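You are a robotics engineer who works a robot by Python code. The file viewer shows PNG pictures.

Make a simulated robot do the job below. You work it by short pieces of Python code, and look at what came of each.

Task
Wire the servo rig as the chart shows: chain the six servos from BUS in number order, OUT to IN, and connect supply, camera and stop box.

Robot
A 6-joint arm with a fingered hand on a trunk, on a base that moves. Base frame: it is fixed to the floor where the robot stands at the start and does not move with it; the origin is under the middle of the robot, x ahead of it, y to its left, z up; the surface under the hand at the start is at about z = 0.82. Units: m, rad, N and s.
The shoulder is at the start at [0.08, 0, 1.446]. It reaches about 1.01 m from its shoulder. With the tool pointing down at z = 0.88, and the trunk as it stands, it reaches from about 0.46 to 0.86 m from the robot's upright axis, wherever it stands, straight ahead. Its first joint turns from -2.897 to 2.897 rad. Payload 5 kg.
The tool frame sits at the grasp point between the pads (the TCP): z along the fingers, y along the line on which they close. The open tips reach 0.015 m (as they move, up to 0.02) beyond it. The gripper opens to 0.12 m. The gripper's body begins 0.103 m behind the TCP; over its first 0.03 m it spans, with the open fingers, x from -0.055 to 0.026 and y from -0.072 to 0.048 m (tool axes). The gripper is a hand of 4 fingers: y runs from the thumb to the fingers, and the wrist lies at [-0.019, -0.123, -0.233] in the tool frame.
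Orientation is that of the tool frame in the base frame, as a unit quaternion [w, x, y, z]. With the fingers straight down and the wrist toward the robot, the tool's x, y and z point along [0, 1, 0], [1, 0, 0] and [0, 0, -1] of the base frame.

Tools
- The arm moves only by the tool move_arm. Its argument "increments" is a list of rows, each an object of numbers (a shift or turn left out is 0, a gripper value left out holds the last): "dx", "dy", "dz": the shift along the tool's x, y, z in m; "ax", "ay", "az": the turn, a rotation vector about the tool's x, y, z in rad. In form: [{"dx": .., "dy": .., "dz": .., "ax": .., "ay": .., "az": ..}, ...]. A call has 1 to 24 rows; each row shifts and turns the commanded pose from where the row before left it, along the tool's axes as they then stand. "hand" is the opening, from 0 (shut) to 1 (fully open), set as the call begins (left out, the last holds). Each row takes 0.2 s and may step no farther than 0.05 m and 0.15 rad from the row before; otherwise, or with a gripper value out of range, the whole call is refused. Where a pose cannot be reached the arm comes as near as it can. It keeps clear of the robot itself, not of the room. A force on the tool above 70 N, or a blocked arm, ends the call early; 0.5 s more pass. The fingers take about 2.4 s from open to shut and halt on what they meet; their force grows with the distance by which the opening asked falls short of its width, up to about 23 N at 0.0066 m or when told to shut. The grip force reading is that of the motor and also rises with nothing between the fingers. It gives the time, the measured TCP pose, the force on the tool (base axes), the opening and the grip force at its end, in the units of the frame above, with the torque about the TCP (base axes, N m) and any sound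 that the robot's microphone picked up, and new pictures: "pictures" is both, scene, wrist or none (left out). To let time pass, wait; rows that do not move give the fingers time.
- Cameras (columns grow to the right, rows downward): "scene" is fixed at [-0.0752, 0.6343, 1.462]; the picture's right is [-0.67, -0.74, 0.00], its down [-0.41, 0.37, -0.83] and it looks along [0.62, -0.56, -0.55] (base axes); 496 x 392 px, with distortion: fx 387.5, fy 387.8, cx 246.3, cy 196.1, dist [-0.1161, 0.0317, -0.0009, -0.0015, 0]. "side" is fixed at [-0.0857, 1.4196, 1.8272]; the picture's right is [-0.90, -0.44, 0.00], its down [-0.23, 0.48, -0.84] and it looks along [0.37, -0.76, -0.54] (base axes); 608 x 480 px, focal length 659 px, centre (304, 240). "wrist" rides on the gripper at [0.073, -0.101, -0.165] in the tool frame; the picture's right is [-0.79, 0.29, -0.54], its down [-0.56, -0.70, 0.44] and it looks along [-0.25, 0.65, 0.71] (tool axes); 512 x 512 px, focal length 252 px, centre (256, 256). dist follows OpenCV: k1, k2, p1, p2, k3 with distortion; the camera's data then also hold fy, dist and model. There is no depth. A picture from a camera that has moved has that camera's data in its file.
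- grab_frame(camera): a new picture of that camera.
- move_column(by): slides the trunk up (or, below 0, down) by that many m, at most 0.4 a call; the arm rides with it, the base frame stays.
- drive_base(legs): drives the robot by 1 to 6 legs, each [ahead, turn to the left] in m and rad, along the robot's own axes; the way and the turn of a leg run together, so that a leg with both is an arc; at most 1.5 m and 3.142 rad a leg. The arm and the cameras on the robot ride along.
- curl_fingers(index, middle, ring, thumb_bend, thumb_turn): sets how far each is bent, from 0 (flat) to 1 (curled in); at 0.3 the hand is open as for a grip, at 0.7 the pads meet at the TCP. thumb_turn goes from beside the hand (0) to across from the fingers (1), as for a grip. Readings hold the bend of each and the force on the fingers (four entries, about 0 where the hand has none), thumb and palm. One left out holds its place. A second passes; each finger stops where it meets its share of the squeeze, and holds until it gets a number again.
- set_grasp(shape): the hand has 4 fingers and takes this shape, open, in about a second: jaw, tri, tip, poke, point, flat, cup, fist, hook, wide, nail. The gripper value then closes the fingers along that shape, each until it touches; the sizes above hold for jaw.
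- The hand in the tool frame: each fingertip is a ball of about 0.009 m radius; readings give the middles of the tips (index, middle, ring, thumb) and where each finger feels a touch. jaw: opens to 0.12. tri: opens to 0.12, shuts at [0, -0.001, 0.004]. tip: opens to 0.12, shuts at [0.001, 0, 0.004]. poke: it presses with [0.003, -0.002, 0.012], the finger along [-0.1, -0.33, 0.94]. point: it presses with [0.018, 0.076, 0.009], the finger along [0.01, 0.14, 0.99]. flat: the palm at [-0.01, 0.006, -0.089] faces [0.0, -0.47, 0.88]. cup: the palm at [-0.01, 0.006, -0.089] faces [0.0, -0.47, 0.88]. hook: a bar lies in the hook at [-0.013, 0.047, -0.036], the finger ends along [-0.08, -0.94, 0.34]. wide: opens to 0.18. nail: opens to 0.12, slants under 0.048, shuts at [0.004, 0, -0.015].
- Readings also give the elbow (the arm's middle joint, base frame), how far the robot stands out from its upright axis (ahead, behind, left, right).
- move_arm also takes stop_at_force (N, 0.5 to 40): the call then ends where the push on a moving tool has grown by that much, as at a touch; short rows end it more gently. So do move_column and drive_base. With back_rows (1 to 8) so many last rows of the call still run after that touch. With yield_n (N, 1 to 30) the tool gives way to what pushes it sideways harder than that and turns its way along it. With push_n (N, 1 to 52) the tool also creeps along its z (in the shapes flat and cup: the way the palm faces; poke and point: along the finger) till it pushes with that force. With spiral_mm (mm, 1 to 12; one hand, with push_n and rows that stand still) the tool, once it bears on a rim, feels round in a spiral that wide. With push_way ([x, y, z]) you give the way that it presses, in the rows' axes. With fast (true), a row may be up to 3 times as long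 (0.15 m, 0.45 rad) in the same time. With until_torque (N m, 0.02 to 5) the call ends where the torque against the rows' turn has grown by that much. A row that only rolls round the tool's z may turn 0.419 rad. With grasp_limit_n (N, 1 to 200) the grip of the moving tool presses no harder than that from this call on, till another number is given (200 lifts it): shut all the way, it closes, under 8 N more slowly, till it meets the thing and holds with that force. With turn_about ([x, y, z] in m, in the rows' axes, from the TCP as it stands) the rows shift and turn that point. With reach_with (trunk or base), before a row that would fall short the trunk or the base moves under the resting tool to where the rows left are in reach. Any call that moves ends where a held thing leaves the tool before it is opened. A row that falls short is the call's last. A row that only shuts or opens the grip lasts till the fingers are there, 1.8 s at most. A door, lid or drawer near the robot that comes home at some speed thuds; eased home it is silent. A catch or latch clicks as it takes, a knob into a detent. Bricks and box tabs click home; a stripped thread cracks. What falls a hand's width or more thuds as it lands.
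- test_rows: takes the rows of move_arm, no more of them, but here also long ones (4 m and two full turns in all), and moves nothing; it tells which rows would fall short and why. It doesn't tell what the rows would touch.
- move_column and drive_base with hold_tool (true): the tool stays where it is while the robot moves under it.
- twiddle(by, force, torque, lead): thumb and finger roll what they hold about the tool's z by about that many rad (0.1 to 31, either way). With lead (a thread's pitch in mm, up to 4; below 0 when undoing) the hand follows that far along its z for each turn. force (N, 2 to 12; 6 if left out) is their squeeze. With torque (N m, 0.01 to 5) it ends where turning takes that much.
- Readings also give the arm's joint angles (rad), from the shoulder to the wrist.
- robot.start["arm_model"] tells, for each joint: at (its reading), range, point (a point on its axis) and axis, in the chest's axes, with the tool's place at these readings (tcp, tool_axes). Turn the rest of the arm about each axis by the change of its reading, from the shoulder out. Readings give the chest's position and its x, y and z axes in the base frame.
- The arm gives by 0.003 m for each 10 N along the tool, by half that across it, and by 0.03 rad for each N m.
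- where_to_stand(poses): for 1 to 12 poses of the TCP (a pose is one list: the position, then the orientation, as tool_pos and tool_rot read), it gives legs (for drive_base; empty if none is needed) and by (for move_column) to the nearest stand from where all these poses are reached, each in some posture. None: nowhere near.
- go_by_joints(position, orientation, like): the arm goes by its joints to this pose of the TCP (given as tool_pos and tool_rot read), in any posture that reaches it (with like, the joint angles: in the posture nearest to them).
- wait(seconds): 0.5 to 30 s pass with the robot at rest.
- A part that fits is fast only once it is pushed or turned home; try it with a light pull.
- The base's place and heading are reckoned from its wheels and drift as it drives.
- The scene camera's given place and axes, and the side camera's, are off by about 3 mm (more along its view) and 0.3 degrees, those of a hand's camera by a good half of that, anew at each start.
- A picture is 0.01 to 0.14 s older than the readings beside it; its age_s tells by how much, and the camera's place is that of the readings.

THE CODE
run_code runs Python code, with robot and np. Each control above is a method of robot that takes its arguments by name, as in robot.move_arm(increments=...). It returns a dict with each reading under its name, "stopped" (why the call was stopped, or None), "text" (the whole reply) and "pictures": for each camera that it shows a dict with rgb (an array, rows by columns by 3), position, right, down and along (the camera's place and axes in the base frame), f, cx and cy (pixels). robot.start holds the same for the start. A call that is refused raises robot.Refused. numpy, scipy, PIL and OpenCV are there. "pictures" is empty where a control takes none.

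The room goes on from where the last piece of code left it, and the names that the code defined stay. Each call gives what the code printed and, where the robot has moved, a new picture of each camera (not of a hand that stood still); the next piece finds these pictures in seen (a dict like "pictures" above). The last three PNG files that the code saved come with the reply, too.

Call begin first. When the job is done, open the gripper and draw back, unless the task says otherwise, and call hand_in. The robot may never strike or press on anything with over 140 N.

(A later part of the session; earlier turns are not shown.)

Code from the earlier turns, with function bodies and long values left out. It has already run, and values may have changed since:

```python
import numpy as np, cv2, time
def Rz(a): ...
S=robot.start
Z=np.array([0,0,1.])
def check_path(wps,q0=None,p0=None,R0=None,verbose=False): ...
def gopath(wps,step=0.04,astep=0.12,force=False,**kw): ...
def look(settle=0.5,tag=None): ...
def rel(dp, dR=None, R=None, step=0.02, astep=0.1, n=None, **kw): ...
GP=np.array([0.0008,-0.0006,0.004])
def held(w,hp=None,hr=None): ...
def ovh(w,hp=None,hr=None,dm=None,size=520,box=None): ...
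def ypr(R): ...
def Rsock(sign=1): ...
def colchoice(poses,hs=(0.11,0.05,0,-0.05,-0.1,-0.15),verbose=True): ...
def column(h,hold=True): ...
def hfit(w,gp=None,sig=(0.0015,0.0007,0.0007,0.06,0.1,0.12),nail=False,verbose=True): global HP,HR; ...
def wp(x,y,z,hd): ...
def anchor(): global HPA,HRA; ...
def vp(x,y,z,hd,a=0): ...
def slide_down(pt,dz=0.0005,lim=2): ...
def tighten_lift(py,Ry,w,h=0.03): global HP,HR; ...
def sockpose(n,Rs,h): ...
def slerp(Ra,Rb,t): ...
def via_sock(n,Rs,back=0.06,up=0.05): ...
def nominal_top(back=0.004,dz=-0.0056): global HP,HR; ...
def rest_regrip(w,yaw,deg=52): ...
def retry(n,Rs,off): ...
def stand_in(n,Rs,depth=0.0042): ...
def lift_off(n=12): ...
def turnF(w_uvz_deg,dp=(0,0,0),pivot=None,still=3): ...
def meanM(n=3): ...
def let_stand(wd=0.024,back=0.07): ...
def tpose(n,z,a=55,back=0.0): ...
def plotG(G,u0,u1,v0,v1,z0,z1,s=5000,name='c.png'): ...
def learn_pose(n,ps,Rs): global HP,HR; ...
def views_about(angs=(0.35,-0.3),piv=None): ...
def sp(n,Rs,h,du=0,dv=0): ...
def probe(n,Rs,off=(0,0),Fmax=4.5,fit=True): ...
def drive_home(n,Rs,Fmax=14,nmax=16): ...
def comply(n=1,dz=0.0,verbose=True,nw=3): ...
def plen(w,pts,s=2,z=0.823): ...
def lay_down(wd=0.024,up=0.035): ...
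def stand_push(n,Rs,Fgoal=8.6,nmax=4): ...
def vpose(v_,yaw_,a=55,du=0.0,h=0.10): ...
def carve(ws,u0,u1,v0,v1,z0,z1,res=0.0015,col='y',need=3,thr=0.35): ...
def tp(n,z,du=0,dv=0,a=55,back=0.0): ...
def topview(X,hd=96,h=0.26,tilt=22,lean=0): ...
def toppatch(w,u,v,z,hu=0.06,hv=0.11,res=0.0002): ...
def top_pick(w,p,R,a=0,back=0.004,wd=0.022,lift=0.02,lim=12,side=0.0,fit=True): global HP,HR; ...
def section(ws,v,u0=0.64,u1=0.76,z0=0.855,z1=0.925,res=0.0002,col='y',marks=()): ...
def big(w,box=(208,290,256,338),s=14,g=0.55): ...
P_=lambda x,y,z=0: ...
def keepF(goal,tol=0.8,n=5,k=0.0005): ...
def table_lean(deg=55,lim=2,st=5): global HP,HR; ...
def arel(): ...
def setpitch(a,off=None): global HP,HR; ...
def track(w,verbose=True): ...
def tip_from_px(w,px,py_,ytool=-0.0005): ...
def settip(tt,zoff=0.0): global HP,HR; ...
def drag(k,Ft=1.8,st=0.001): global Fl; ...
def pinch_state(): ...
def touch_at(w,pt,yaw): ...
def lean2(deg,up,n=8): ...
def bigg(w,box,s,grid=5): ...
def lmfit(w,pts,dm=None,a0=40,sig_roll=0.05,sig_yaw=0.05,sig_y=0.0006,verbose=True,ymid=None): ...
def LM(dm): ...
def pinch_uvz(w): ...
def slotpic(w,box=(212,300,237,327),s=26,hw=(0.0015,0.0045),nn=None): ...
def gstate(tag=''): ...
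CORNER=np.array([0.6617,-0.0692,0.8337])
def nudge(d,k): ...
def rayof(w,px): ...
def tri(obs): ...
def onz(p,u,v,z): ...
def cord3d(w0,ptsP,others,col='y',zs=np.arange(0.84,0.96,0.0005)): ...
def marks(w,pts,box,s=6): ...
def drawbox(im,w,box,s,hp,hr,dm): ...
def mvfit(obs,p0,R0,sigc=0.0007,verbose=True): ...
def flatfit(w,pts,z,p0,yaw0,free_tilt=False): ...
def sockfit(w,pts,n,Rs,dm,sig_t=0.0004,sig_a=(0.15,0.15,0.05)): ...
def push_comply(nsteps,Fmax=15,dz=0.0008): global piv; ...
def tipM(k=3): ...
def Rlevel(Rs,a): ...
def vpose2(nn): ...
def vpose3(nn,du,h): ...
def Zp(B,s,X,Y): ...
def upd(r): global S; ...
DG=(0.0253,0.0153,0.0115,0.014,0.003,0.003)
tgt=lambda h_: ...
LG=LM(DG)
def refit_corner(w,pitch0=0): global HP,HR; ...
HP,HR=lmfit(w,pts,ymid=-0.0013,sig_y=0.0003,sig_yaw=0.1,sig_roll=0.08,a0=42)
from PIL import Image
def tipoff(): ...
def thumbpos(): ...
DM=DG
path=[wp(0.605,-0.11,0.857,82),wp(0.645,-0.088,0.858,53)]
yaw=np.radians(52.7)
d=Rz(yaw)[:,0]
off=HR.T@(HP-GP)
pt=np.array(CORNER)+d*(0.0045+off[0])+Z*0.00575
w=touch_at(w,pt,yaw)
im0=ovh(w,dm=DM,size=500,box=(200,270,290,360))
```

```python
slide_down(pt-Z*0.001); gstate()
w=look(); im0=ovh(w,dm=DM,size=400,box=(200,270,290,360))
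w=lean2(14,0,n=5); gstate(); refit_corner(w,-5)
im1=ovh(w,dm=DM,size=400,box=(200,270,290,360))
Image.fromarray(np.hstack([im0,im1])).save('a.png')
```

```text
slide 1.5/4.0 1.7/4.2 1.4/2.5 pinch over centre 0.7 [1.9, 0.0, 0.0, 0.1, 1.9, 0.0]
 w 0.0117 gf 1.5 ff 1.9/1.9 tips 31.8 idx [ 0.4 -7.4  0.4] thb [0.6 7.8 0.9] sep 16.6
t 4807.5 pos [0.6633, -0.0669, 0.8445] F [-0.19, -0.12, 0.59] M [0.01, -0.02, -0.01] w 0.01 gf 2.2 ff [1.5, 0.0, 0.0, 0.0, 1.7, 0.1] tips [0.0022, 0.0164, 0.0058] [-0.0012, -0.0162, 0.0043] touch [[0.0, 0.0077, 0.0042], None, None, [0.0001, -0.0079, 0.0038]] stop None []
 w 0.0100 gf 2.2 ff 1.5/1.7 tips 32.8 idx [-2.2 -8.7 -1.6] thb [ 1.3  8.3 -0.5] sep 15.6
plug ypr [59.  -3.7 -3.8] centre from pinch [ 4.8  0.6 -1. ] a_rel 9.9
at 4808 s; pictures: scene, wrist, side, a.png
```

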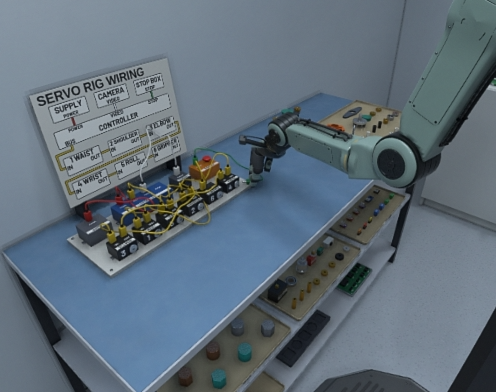

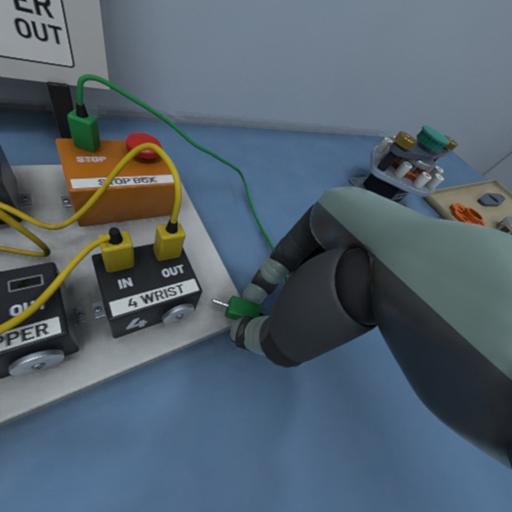

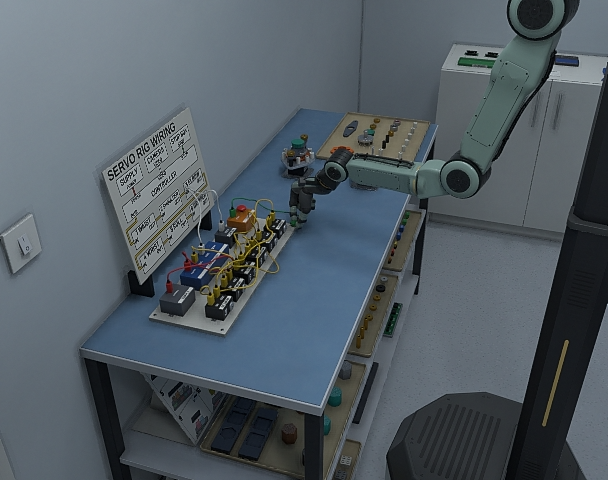

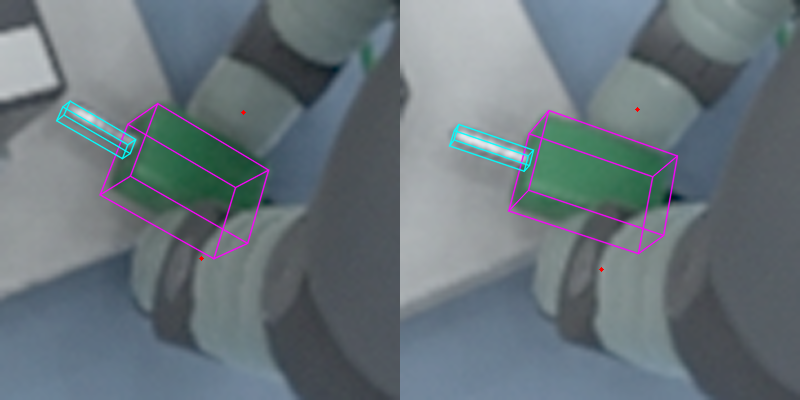

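```python
w=lean2(14,0,n=5); gstate(); refit_corner(w,-5)
im1=ovh(w,dm=DM,size=600,box=(200,270,290,360))
Image.fromarray(im1).save('a.png')
```

```text
t 4809.6 pos [0.6626, -0.0676, 0.8423] F [0.17, 0.3, 0.03] M [-0.04, -0.04, 0.03] w 0.0117 gf 1.6 ff [1.5, 0.0, 0.0, 0.0, 1.6, 0.0] tips [0.0022, 0.0164, 0.0058] [-0.0001, -0.0165, 0.0028] touch [[0.0009, 0.0077, 0.0049], None, None, [0.0007, -0.0079, 0.0041]] stop None []
 w 0.0117 gf 1.6 ff 1.5/1.6 tips 33.1 idx [-1.3 -8.7 -0.9] thb [0.8 8.6 1.3] sep 15.6
plug ypr [56.8 -3.1 -3.1] centre from pinch [5.2 0.3 0.5] a_rel 24.7
at 4810 s; pictures: scene, wrist, side, a.png
```

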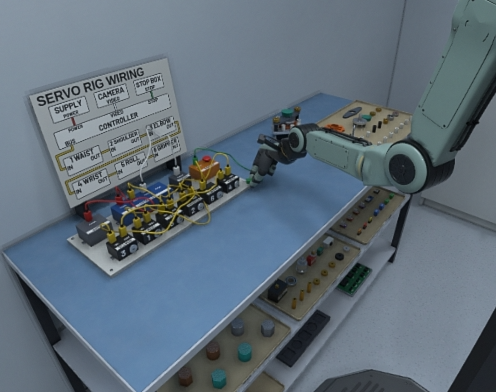

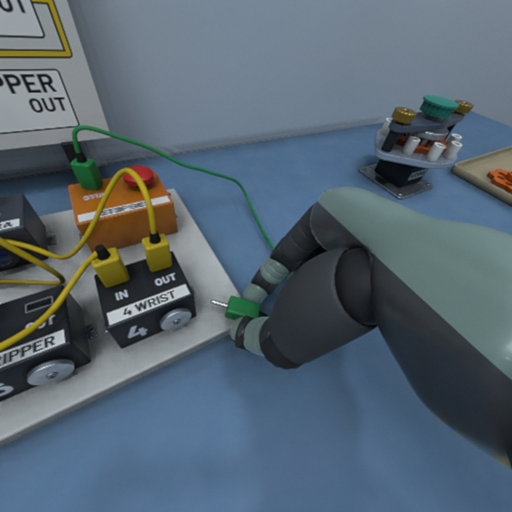

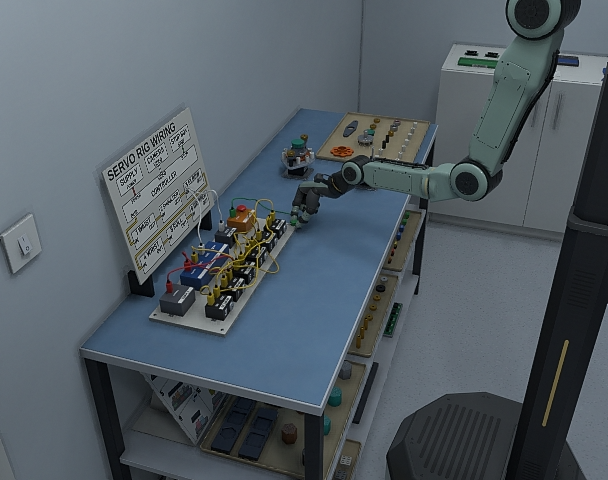

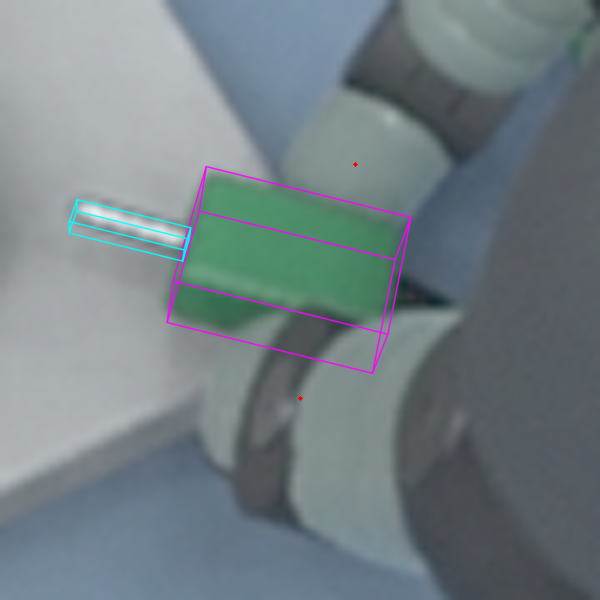

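```python
w=lean2(12,0,n=5); gstate(); refit_corner(w,-5)
im1=ovh(w,dm=DM,size=600,box=(200,270,290,360))
Image.fromarray(im1).save('a.png')
```

```text
t 4811.5 pos [0.6626, -0.0686, 0.8429] F [-0.06, -0.42, 0.34] M [0.01, -0.02, -0.02] w 0.0117 gf 1.8 ff [1.6, 0.0, 0.0, 0.0, 1.5, 0.0] tips [0.0022, 0.0164, 0.0058] [-0.0001, -0.0165, 0.0028] touch [[0.0009, 0.0091, 0.0045], None, None, [0.0009, -0.0077, 0.0042]] stop None []
 w 0.0117 gf 1.8 ff 1.6/1.5 tips 33.1 idx [-1.3 -7.3 -1.3] thb [1.  8.8 1.4] sep 16.8
plug ypr [57.6 -0.5 -2.7] centre from pinch [4.7 0.3 1.8] a_rel 39.0
at 4812 s; pictures: scene, wrist, side, a.png
```

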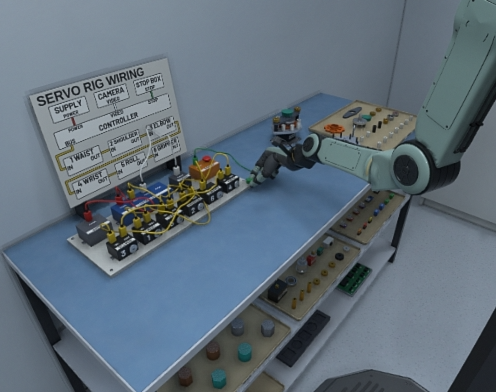

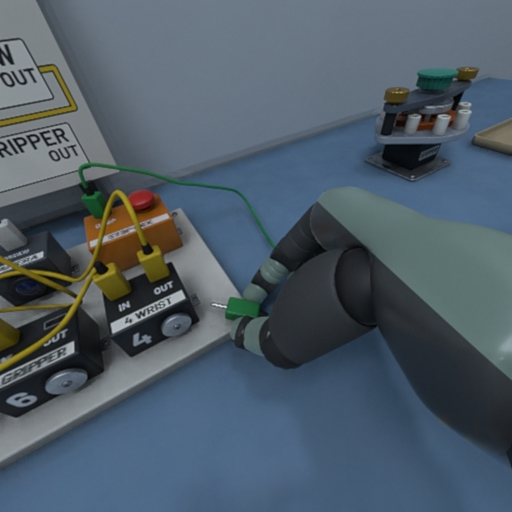

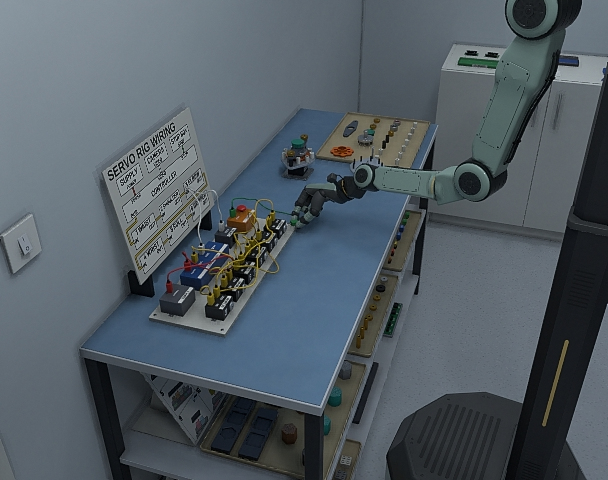

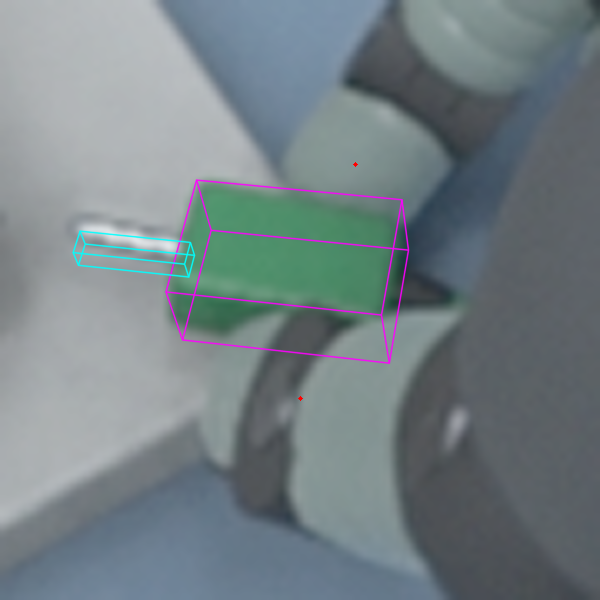

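```python
w=lean2(12,0,n=5); gstate(); refit_corner(w,-8)
box=(200,285,275,335); s=18
Image.fromarray(bigg(w,box,s)).save('a.png')
```

```text
t 4813.5 pos [0.6608, -0.0678, 0.8425] F [0.37, -0.16, -0.54] M [0.0, -0.02, 0.02] w 0.0118 gf 2.0 ff [1.8, 0.0, 0.0, 0.0, 1.8, 0.1] tips [0.0021, 0.0152, 0.0046] [-0.0001, -0.0165, 0.0028] touch [[0.0005, 0.008, 0.005], None, None, [0.0006, -0.008, 0.0051]] stop None []
 w 0.0118 gf 2.0 ff 1.8/1.8 tips 31.8 idx [-1.6 -7.2  0.4] thb [0.7 8.5 2.3] sep 16.0
plug ypr [58.2 -6.2 -4.4] centre from pinch [5.8 0.4 0.7] a_rel 45.2
at 4814 s; pictures: scene, wrist, side, a.png
```

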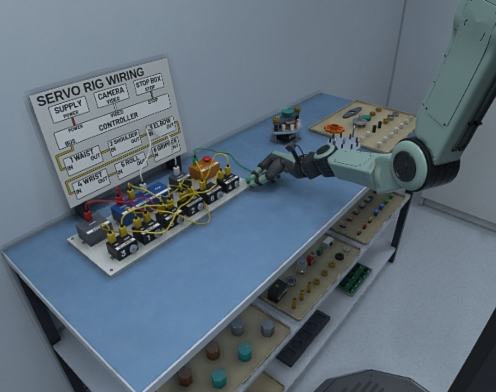

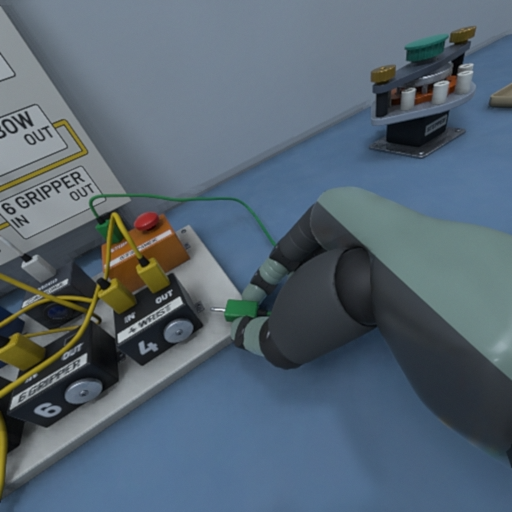

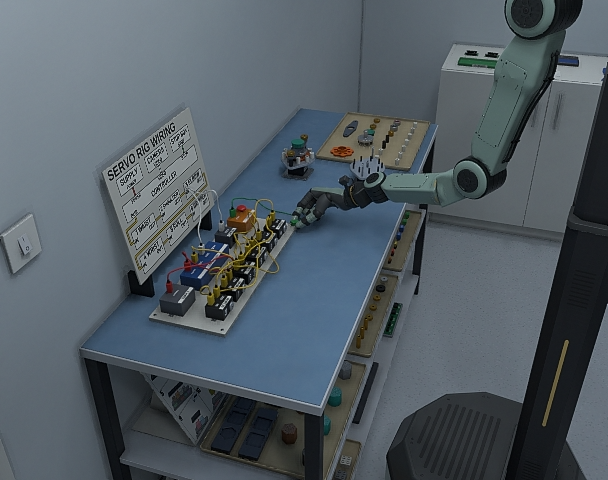

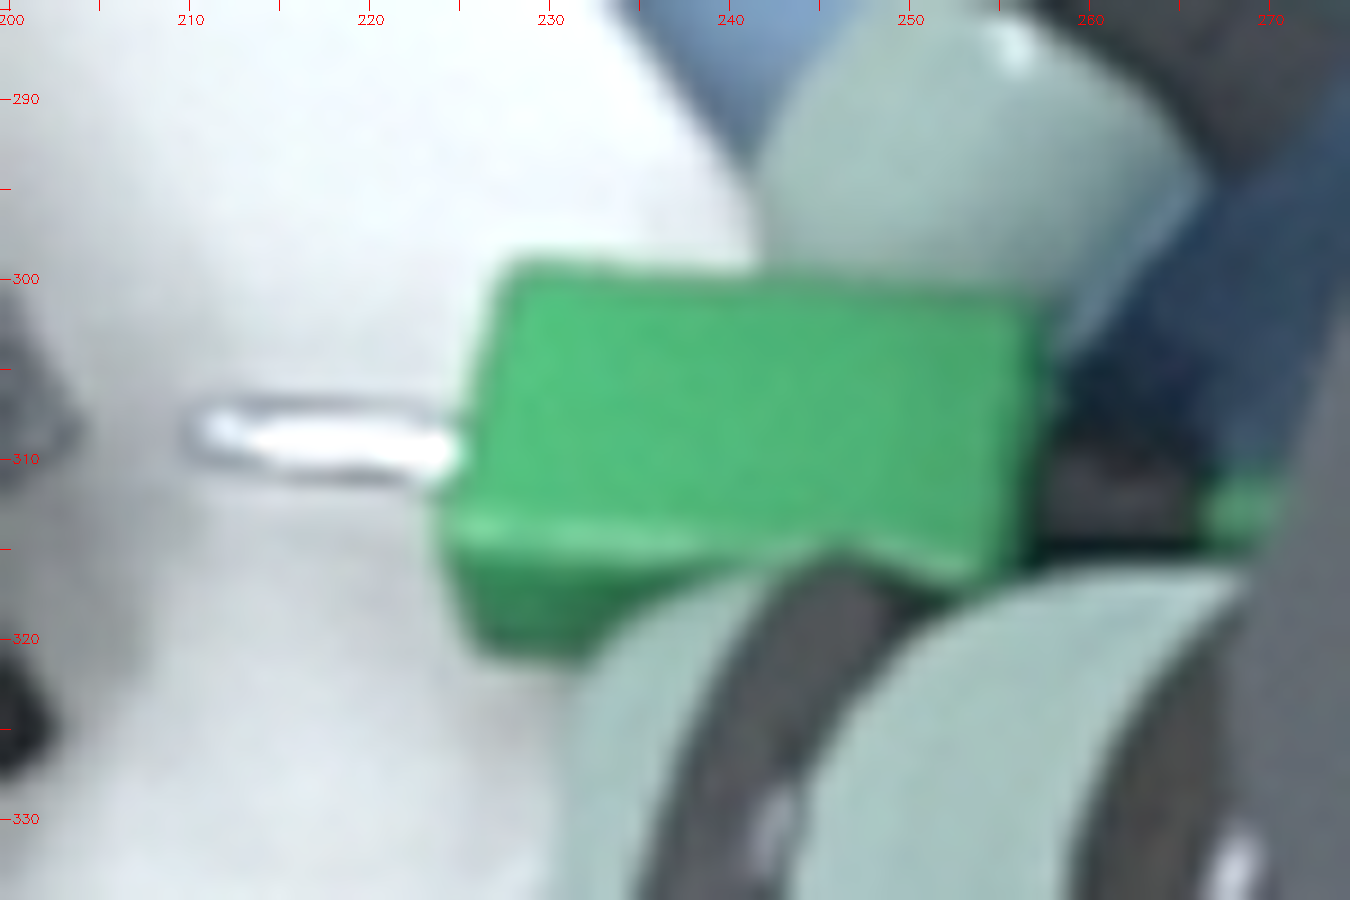

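```python
for lim in (5,8,11):
    upd(robot.move_arm(increments=[{}]*5,hand=0,grasp_limit_n=lim)); gstate(str(lim))
rel([0,0,0.028],step=0.004); gstate('lifted')
upd(robot.wait(seconds=1.5)); gstate('waited')
w=look()
Image.fromarray(bigg(w,box,s)).save('a.png')
```

```text
5 w 0.0109 gf 5.0 ff 4.6/4.6 tips 29.0 idx [-0.1 -6.2  0.1] thb [ 0.4  7.1 -0.5] sep 15.8
8 w 0.0107 gf 7.6 ff 7.3/7.3 tips 29.7 idx [-1.1 -6.8 -1.1] thb [0.6 8.2 0.8] sep 14.6
11 w 0.0096 gf 11.1 ff 9.9/10.1 tips 28.3 idx [-0.9 -6.   0.3] thb [1.  5.6 0.9] sep 16.6
lifted w 0.0096 gf 11.1 ff 9.9/9.9 tips 28.3 idx [-1.5 -5.7 -1.1] thb [1.4 6.4 1.3] sep 16.1
waited w 0.0096 gf 11.7 ff 9.9/9.8 tips 28.3 idx [-0.4 -5.5 -0.5] thb [1.7 5.7 1.5] sep 17.0
at 4820 s; pictures: scene, wrist, side, a.png
```

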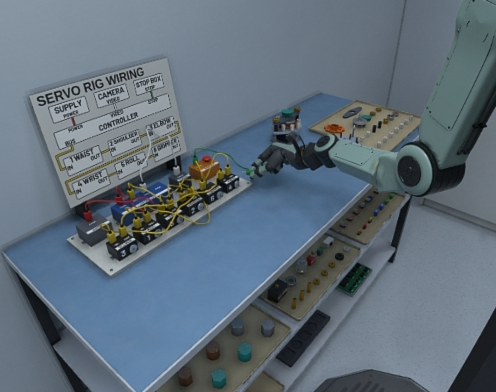

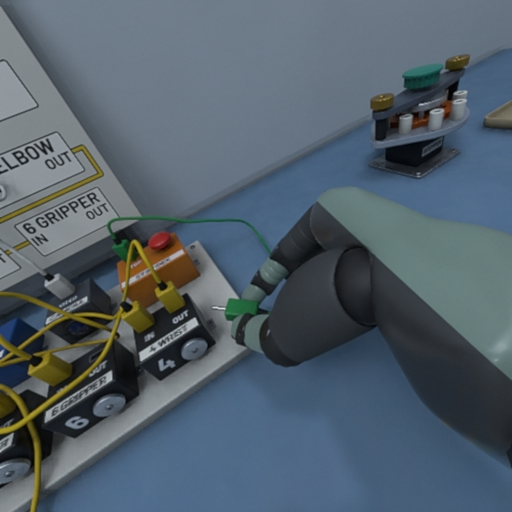

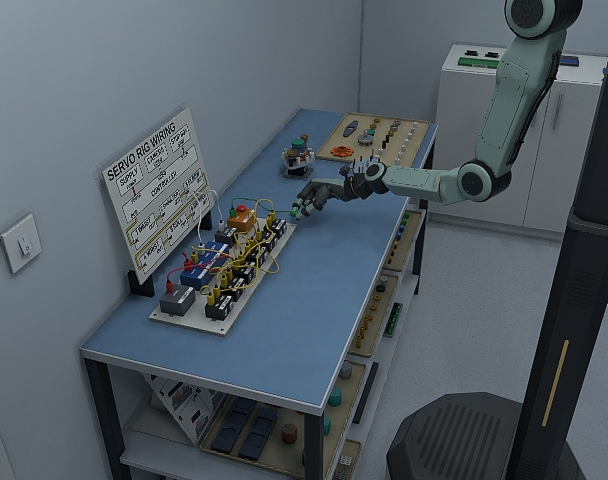

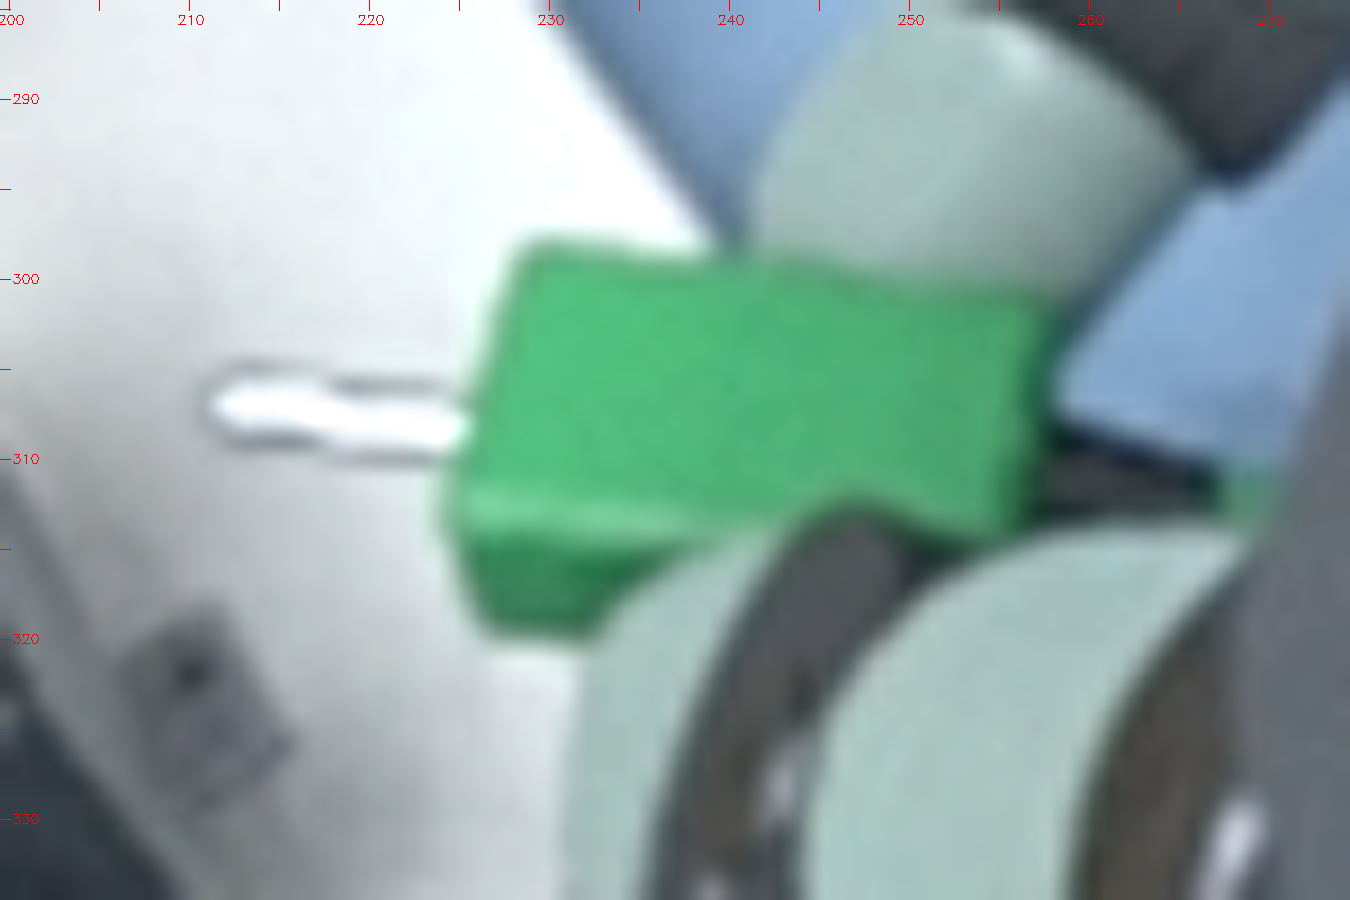

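```python
ys=[]
for i in range(4):
    upd(robot.wait(seconds=0.5)); ys.append((S['touch'][0][1]+S['touch'][3][1])/2)
print(np.mean(ys))
pts=[(LG['ff'],(228.3,297.2)),(LG['fn'],(223.6,313.4)),(LG['fnb'],(226.5,320.2)),(LG['rf'],(257.8,300.3)),(LG['tip'],(211.2,306.8))]
HP,HR=lmfit(w,pts,dm=DG,ymid=np.mean(ys)-0.0003); anchor()
print('off',(HR.T@(HP-GP)*1000).round(1))
Image.fromarray(drawbox(bigg(w,box,s),w,box,s,HP,HR,DM)).save('a.png')
n='cS'
for ang in (0,-15,-30,15):
    RS=Rz(np.radians(ang))@Rsock()
    print(ang); colchoice([sp(n,RS,0.12,-0.12,0),sp(n,RS,0.02),sp(n,RS,-0.014)],hs=(0.08,0.03,-0.03,-0.08))
```

```text
-0.00018750000000000017
centre from tips-mid [ 6.4 -0.4 -0.6] a_rel 41.7 roll -2.6 yaw 4.6 res px [ 0.1 -0.2 -0.6  0.  -0.3  0.3  0.4 -0.1  0.3  0. ]
off [ 6.3 -0.5 -0.8]
0
0.08 [0.45 0.45 0.2 ]
0.03 [0.48 0.68 0.53]
-0.03 [0.54 0.77 0.77]
-0.08 [0.56 0.78 0.77]
-15
0.08 [0.39 0.48 0.4 ]
0.03 [0.42 0.6  0.51]
-0.03 [0.48 0.69 0.66]
-0.08 [0.51 0.71 0.69]
-30
0.08 [0.37 0.29 0.17]
0.03 [0.4  0.45 0.34]
-0.03 [0.46 0.62 0.52]
-0.08 [0.49 0.69 0.66]
15
0.08 [ 0.56 -0.19 -0.7 ]
0.03 [0.57 0.39 0.14]
-0.03 [0.48 0.64 0.52]
-0.08 [0.4  0.69 0.69]
at 4823 s; pictures: scene, wrist, side, a.png
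```

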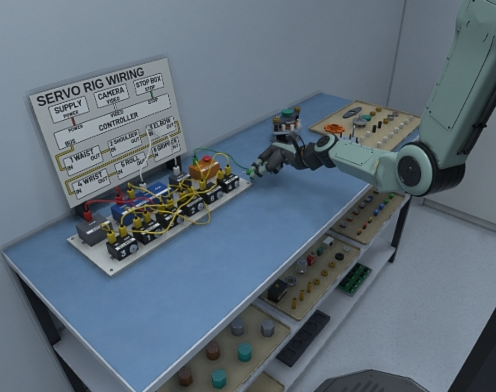

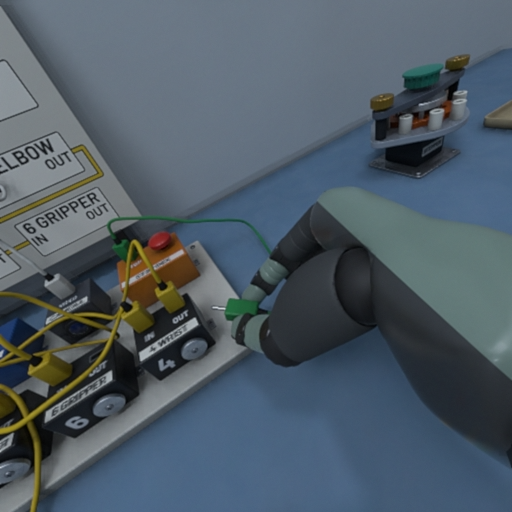

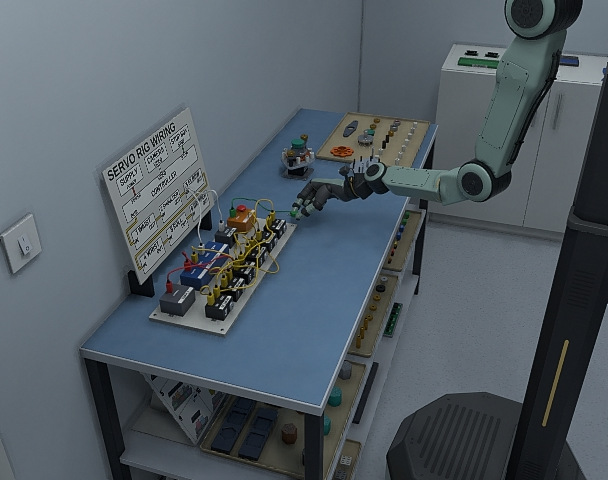

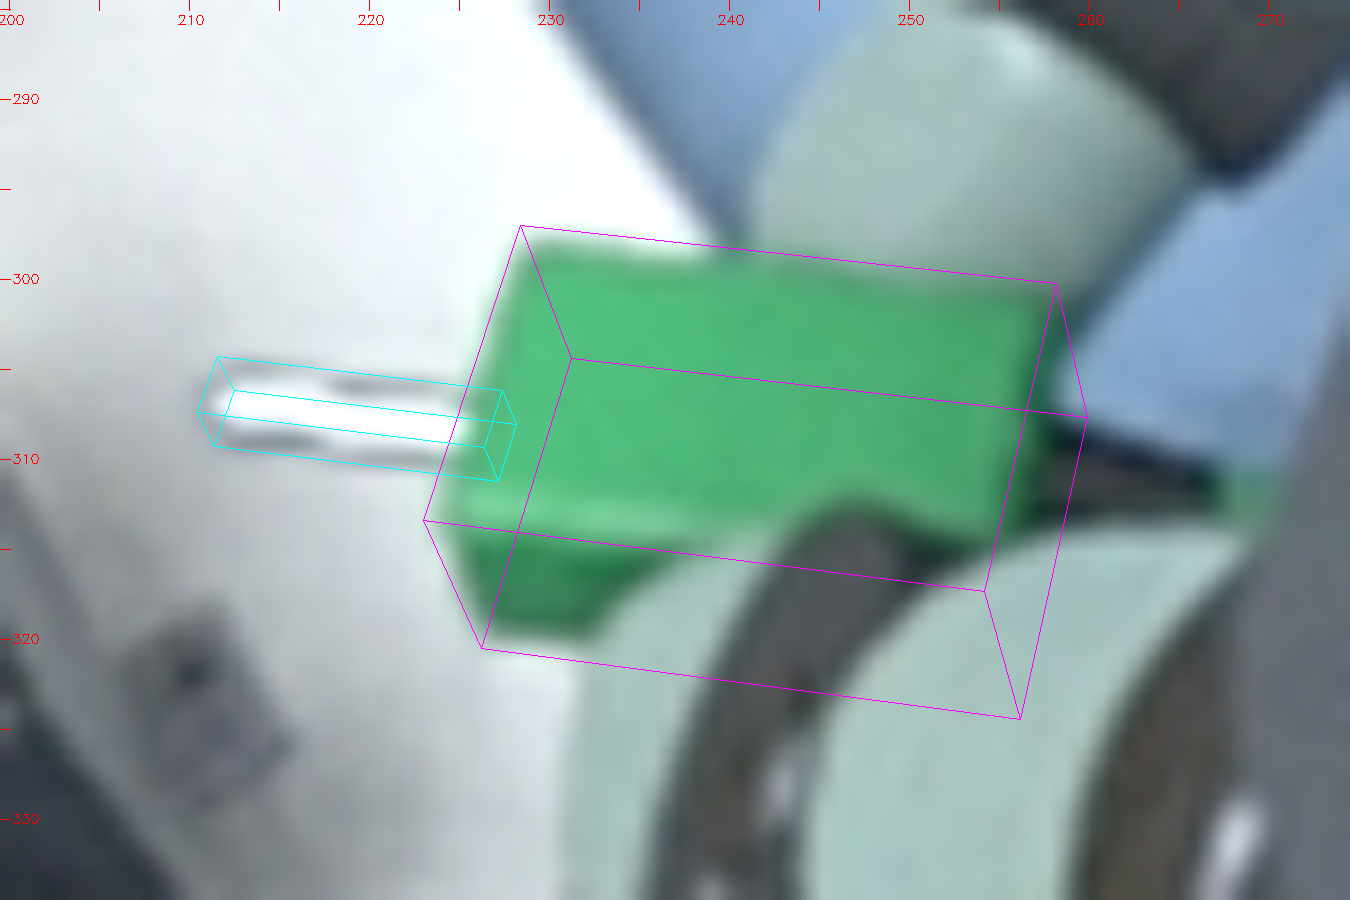

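```python
RS=Rsock()
a=wp(0.63,-0.09,0.94,45)
mid=vp(0.665,-0.04,1.05,100,0)
b=sp(n,RS,0.15,-0.12,-0.07)
print(a[0],b[0])
print(check_path([a,mid]),check_path([a,mid,b]))
r=gopath([a,mid],step=0.015,astep=0.08,stop_at_force=4); gstate()
```

```text
[ 0.6232 -0.0968  0.9432] [0.6852 0.1081 1.0566]
(1.560752585906648e-08, np.float64(0.45129167284906535), np.float64(1.0160367571985844), array([ 0.1711,  0.3144,  0.    ,  1.7884,  0.2061, -1.488 , -0.2973])) (2.254362906243784e-08, np.float64(0.45129167284906535), np.float64(1.0160367571985844), array([ 0.0898,  0.2202,  0.    ,  1.7051,  0.8739, -1.2907, -1.9744]))
 w 0.0098 gf 10.8 ff 9.9/10.0 tips 28.3 idx [-1.1 -5.   0.3] thb [1.4 7.4 1.1] sep 15.8
at 4832 s; pictures: scene, wrist, side
```

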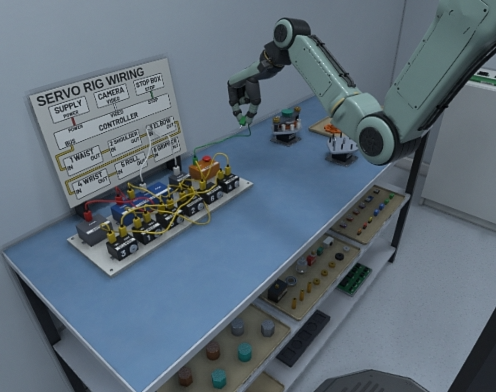

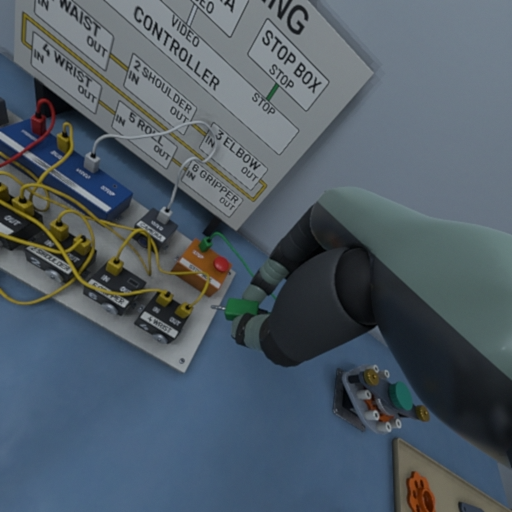

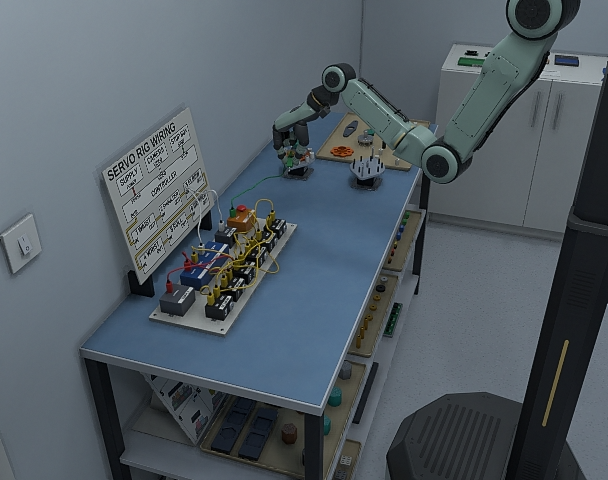

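```python
r=gopath([b],step=0.015,astep=0.08,stop_at_force=4); gstate()
column(-0.03); gstate()
w,t=tipoff()
Image.fromarray(bigg(w,(200,285,275,335),14)).save('a.png')
```

```text
w 0.0103 gf 10.7 ff 10.7/10.7 tips 28.2 idx [ 0.2 -6.2 -0.1] thb [-0.3  5.8  0.9] sep 16.2
 w 0.0103 gf 10.3 ff 10.8/10.7 tips 28.2 idx [ 0.4 -6.5 -1. ] thb [-0.1  6.6  1.3] sep 15.0
tip-socket uvz mm [-119.02  -72.17  151.5 ] tilt about u,v,z deg [ 0.1  0.1 -0.5]
at 4841 s; pictures: scene, wrist, side, a.png
```

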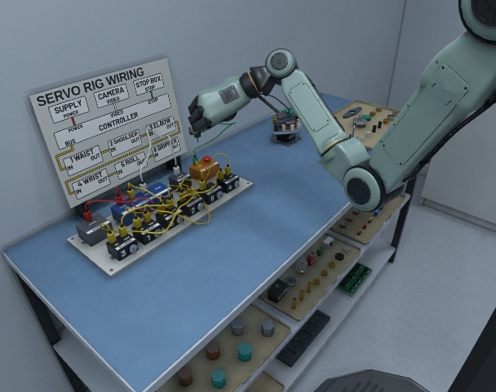

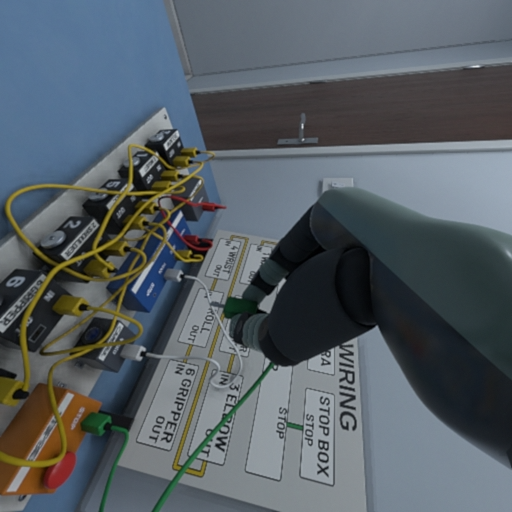

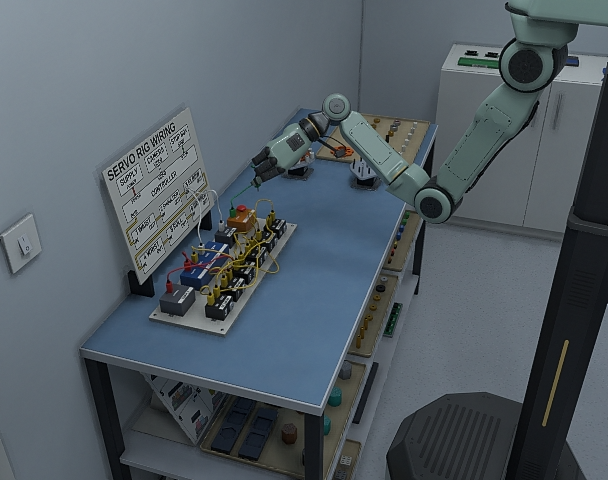

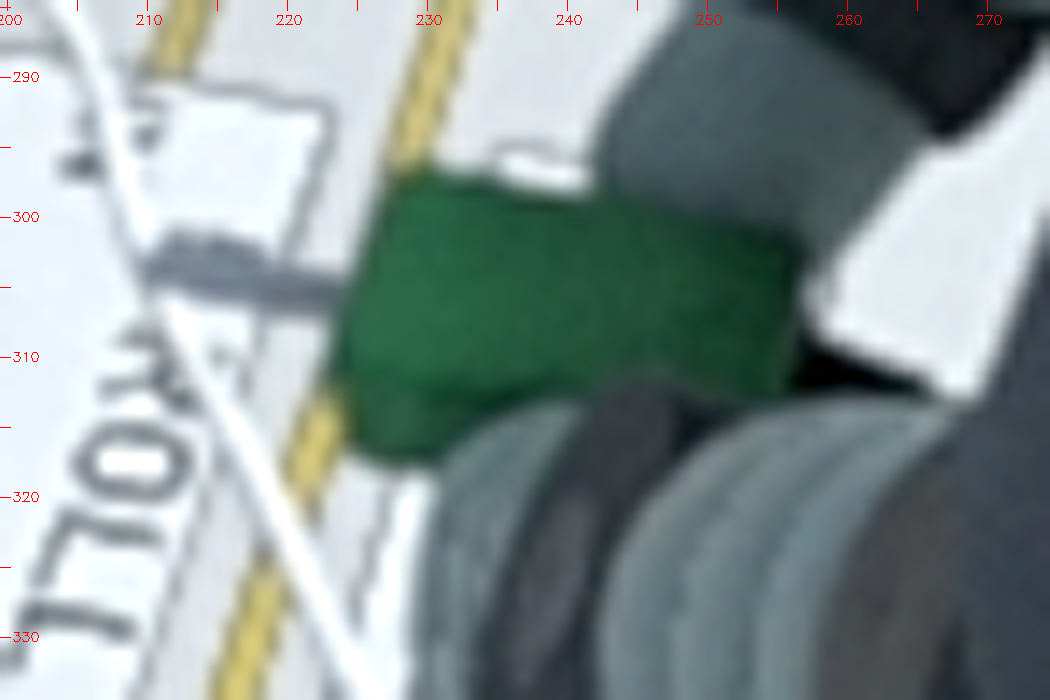

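```python
r=gopath([sp(n,RS,0.11,-0.07,-0.01),sp(n,RS,0.06,-0.03,0)],step=0.012,astep=0.08,stop_at_force=3); gstate()
w,t=tipoff()
Image.fromarray(bigg(w,(200,285,275,335),18)).save('a.png')
Image.fromarray(slotpic(w,(130,240,250,350),7,hw=(0.002,0.002))).save('b.png')
```

```text
w 0.0101 gf 11.0 ff 10.5/10.5 tips 30.4 idx [-1.  -7.7  0.3] thb [0.7 7.2 0.9] sep 15.4
tip-socket uvz mm [-30.66  -1.2   57.18] tilt about u,v,z deg [-0.3 -0.   0.3]
at 4848 s; pictures: scene, wrist, side, a.png, b.png
```

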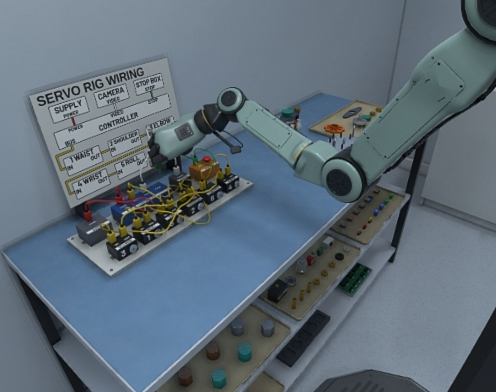

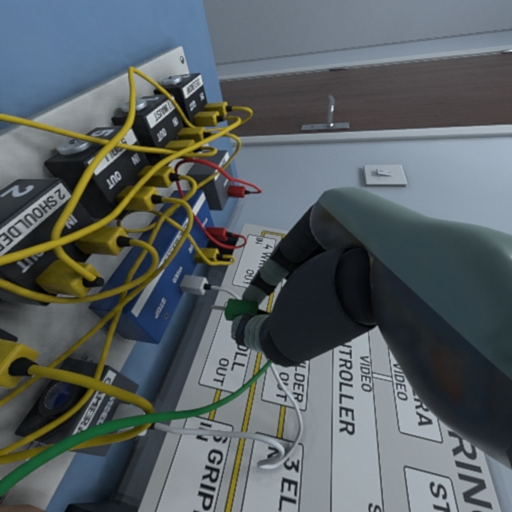

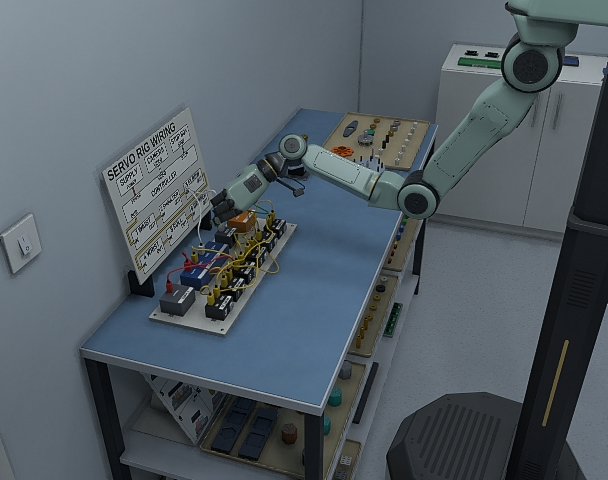

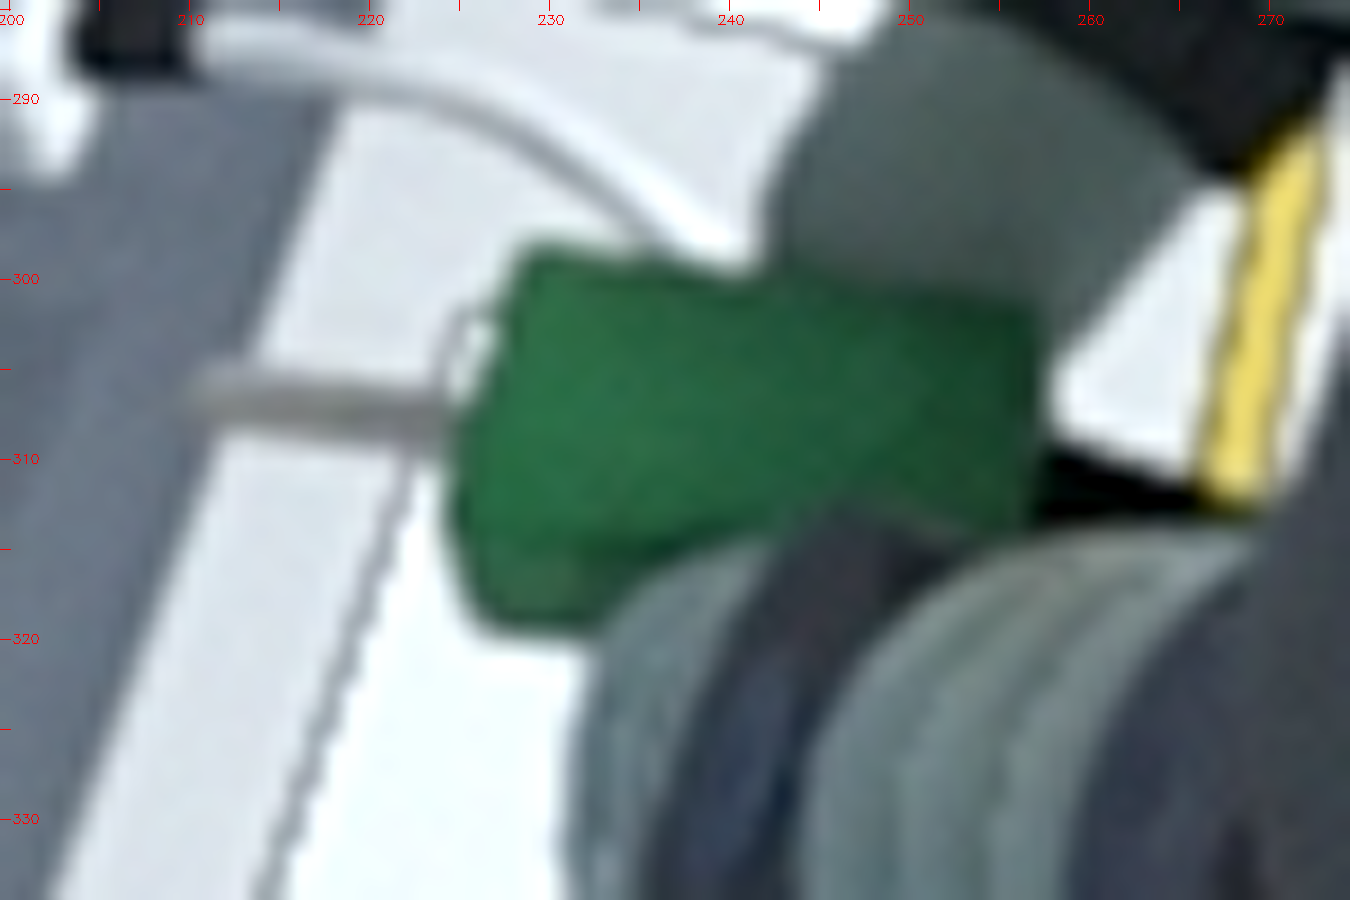

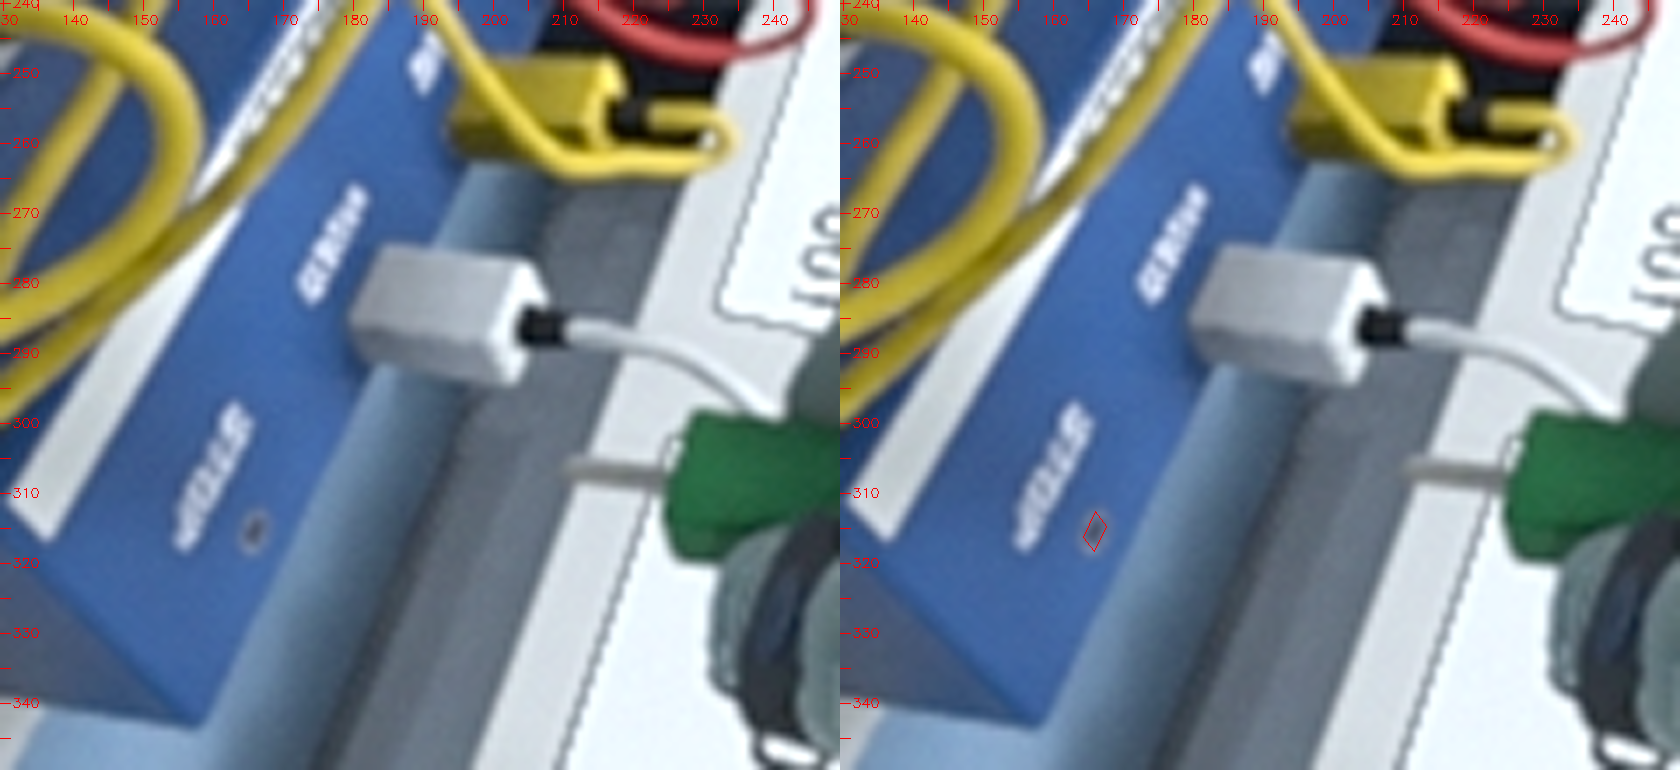

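```python
r=gopath([sp(n,RS,0.035,-0.005,0),sp(n,RS,0.015,0,0)],step=0.008,astep=0.08,stop_at_force=3); gstate()
w,t=tipoff(); print(S['contact_force'],S['finger forces'])
box=(190,285,275,335); s=16
Image.fromarray(drawbox(bigg(w,box,s),w,box,s,HP,HR,DM)).save('a.png')
```

```text
w 0.0101 gf 11.0 ff 10.5/10.5 tips 30.4 idx [-0.8 -6.9  0.4] thb [1.3 7.4 0.5] sep 16.1
tip-socket uvz mm [ 0.5   1.4  14.33] tilt about u,v,z deg [0.1 0.2 0.3]
[-0.2, 0.7, 0.0] [10.5, 0.1, 0.0, 0.0, 10.6, 0.0]
at 4852 s; pictures: scene, wrist, side, a.png
```

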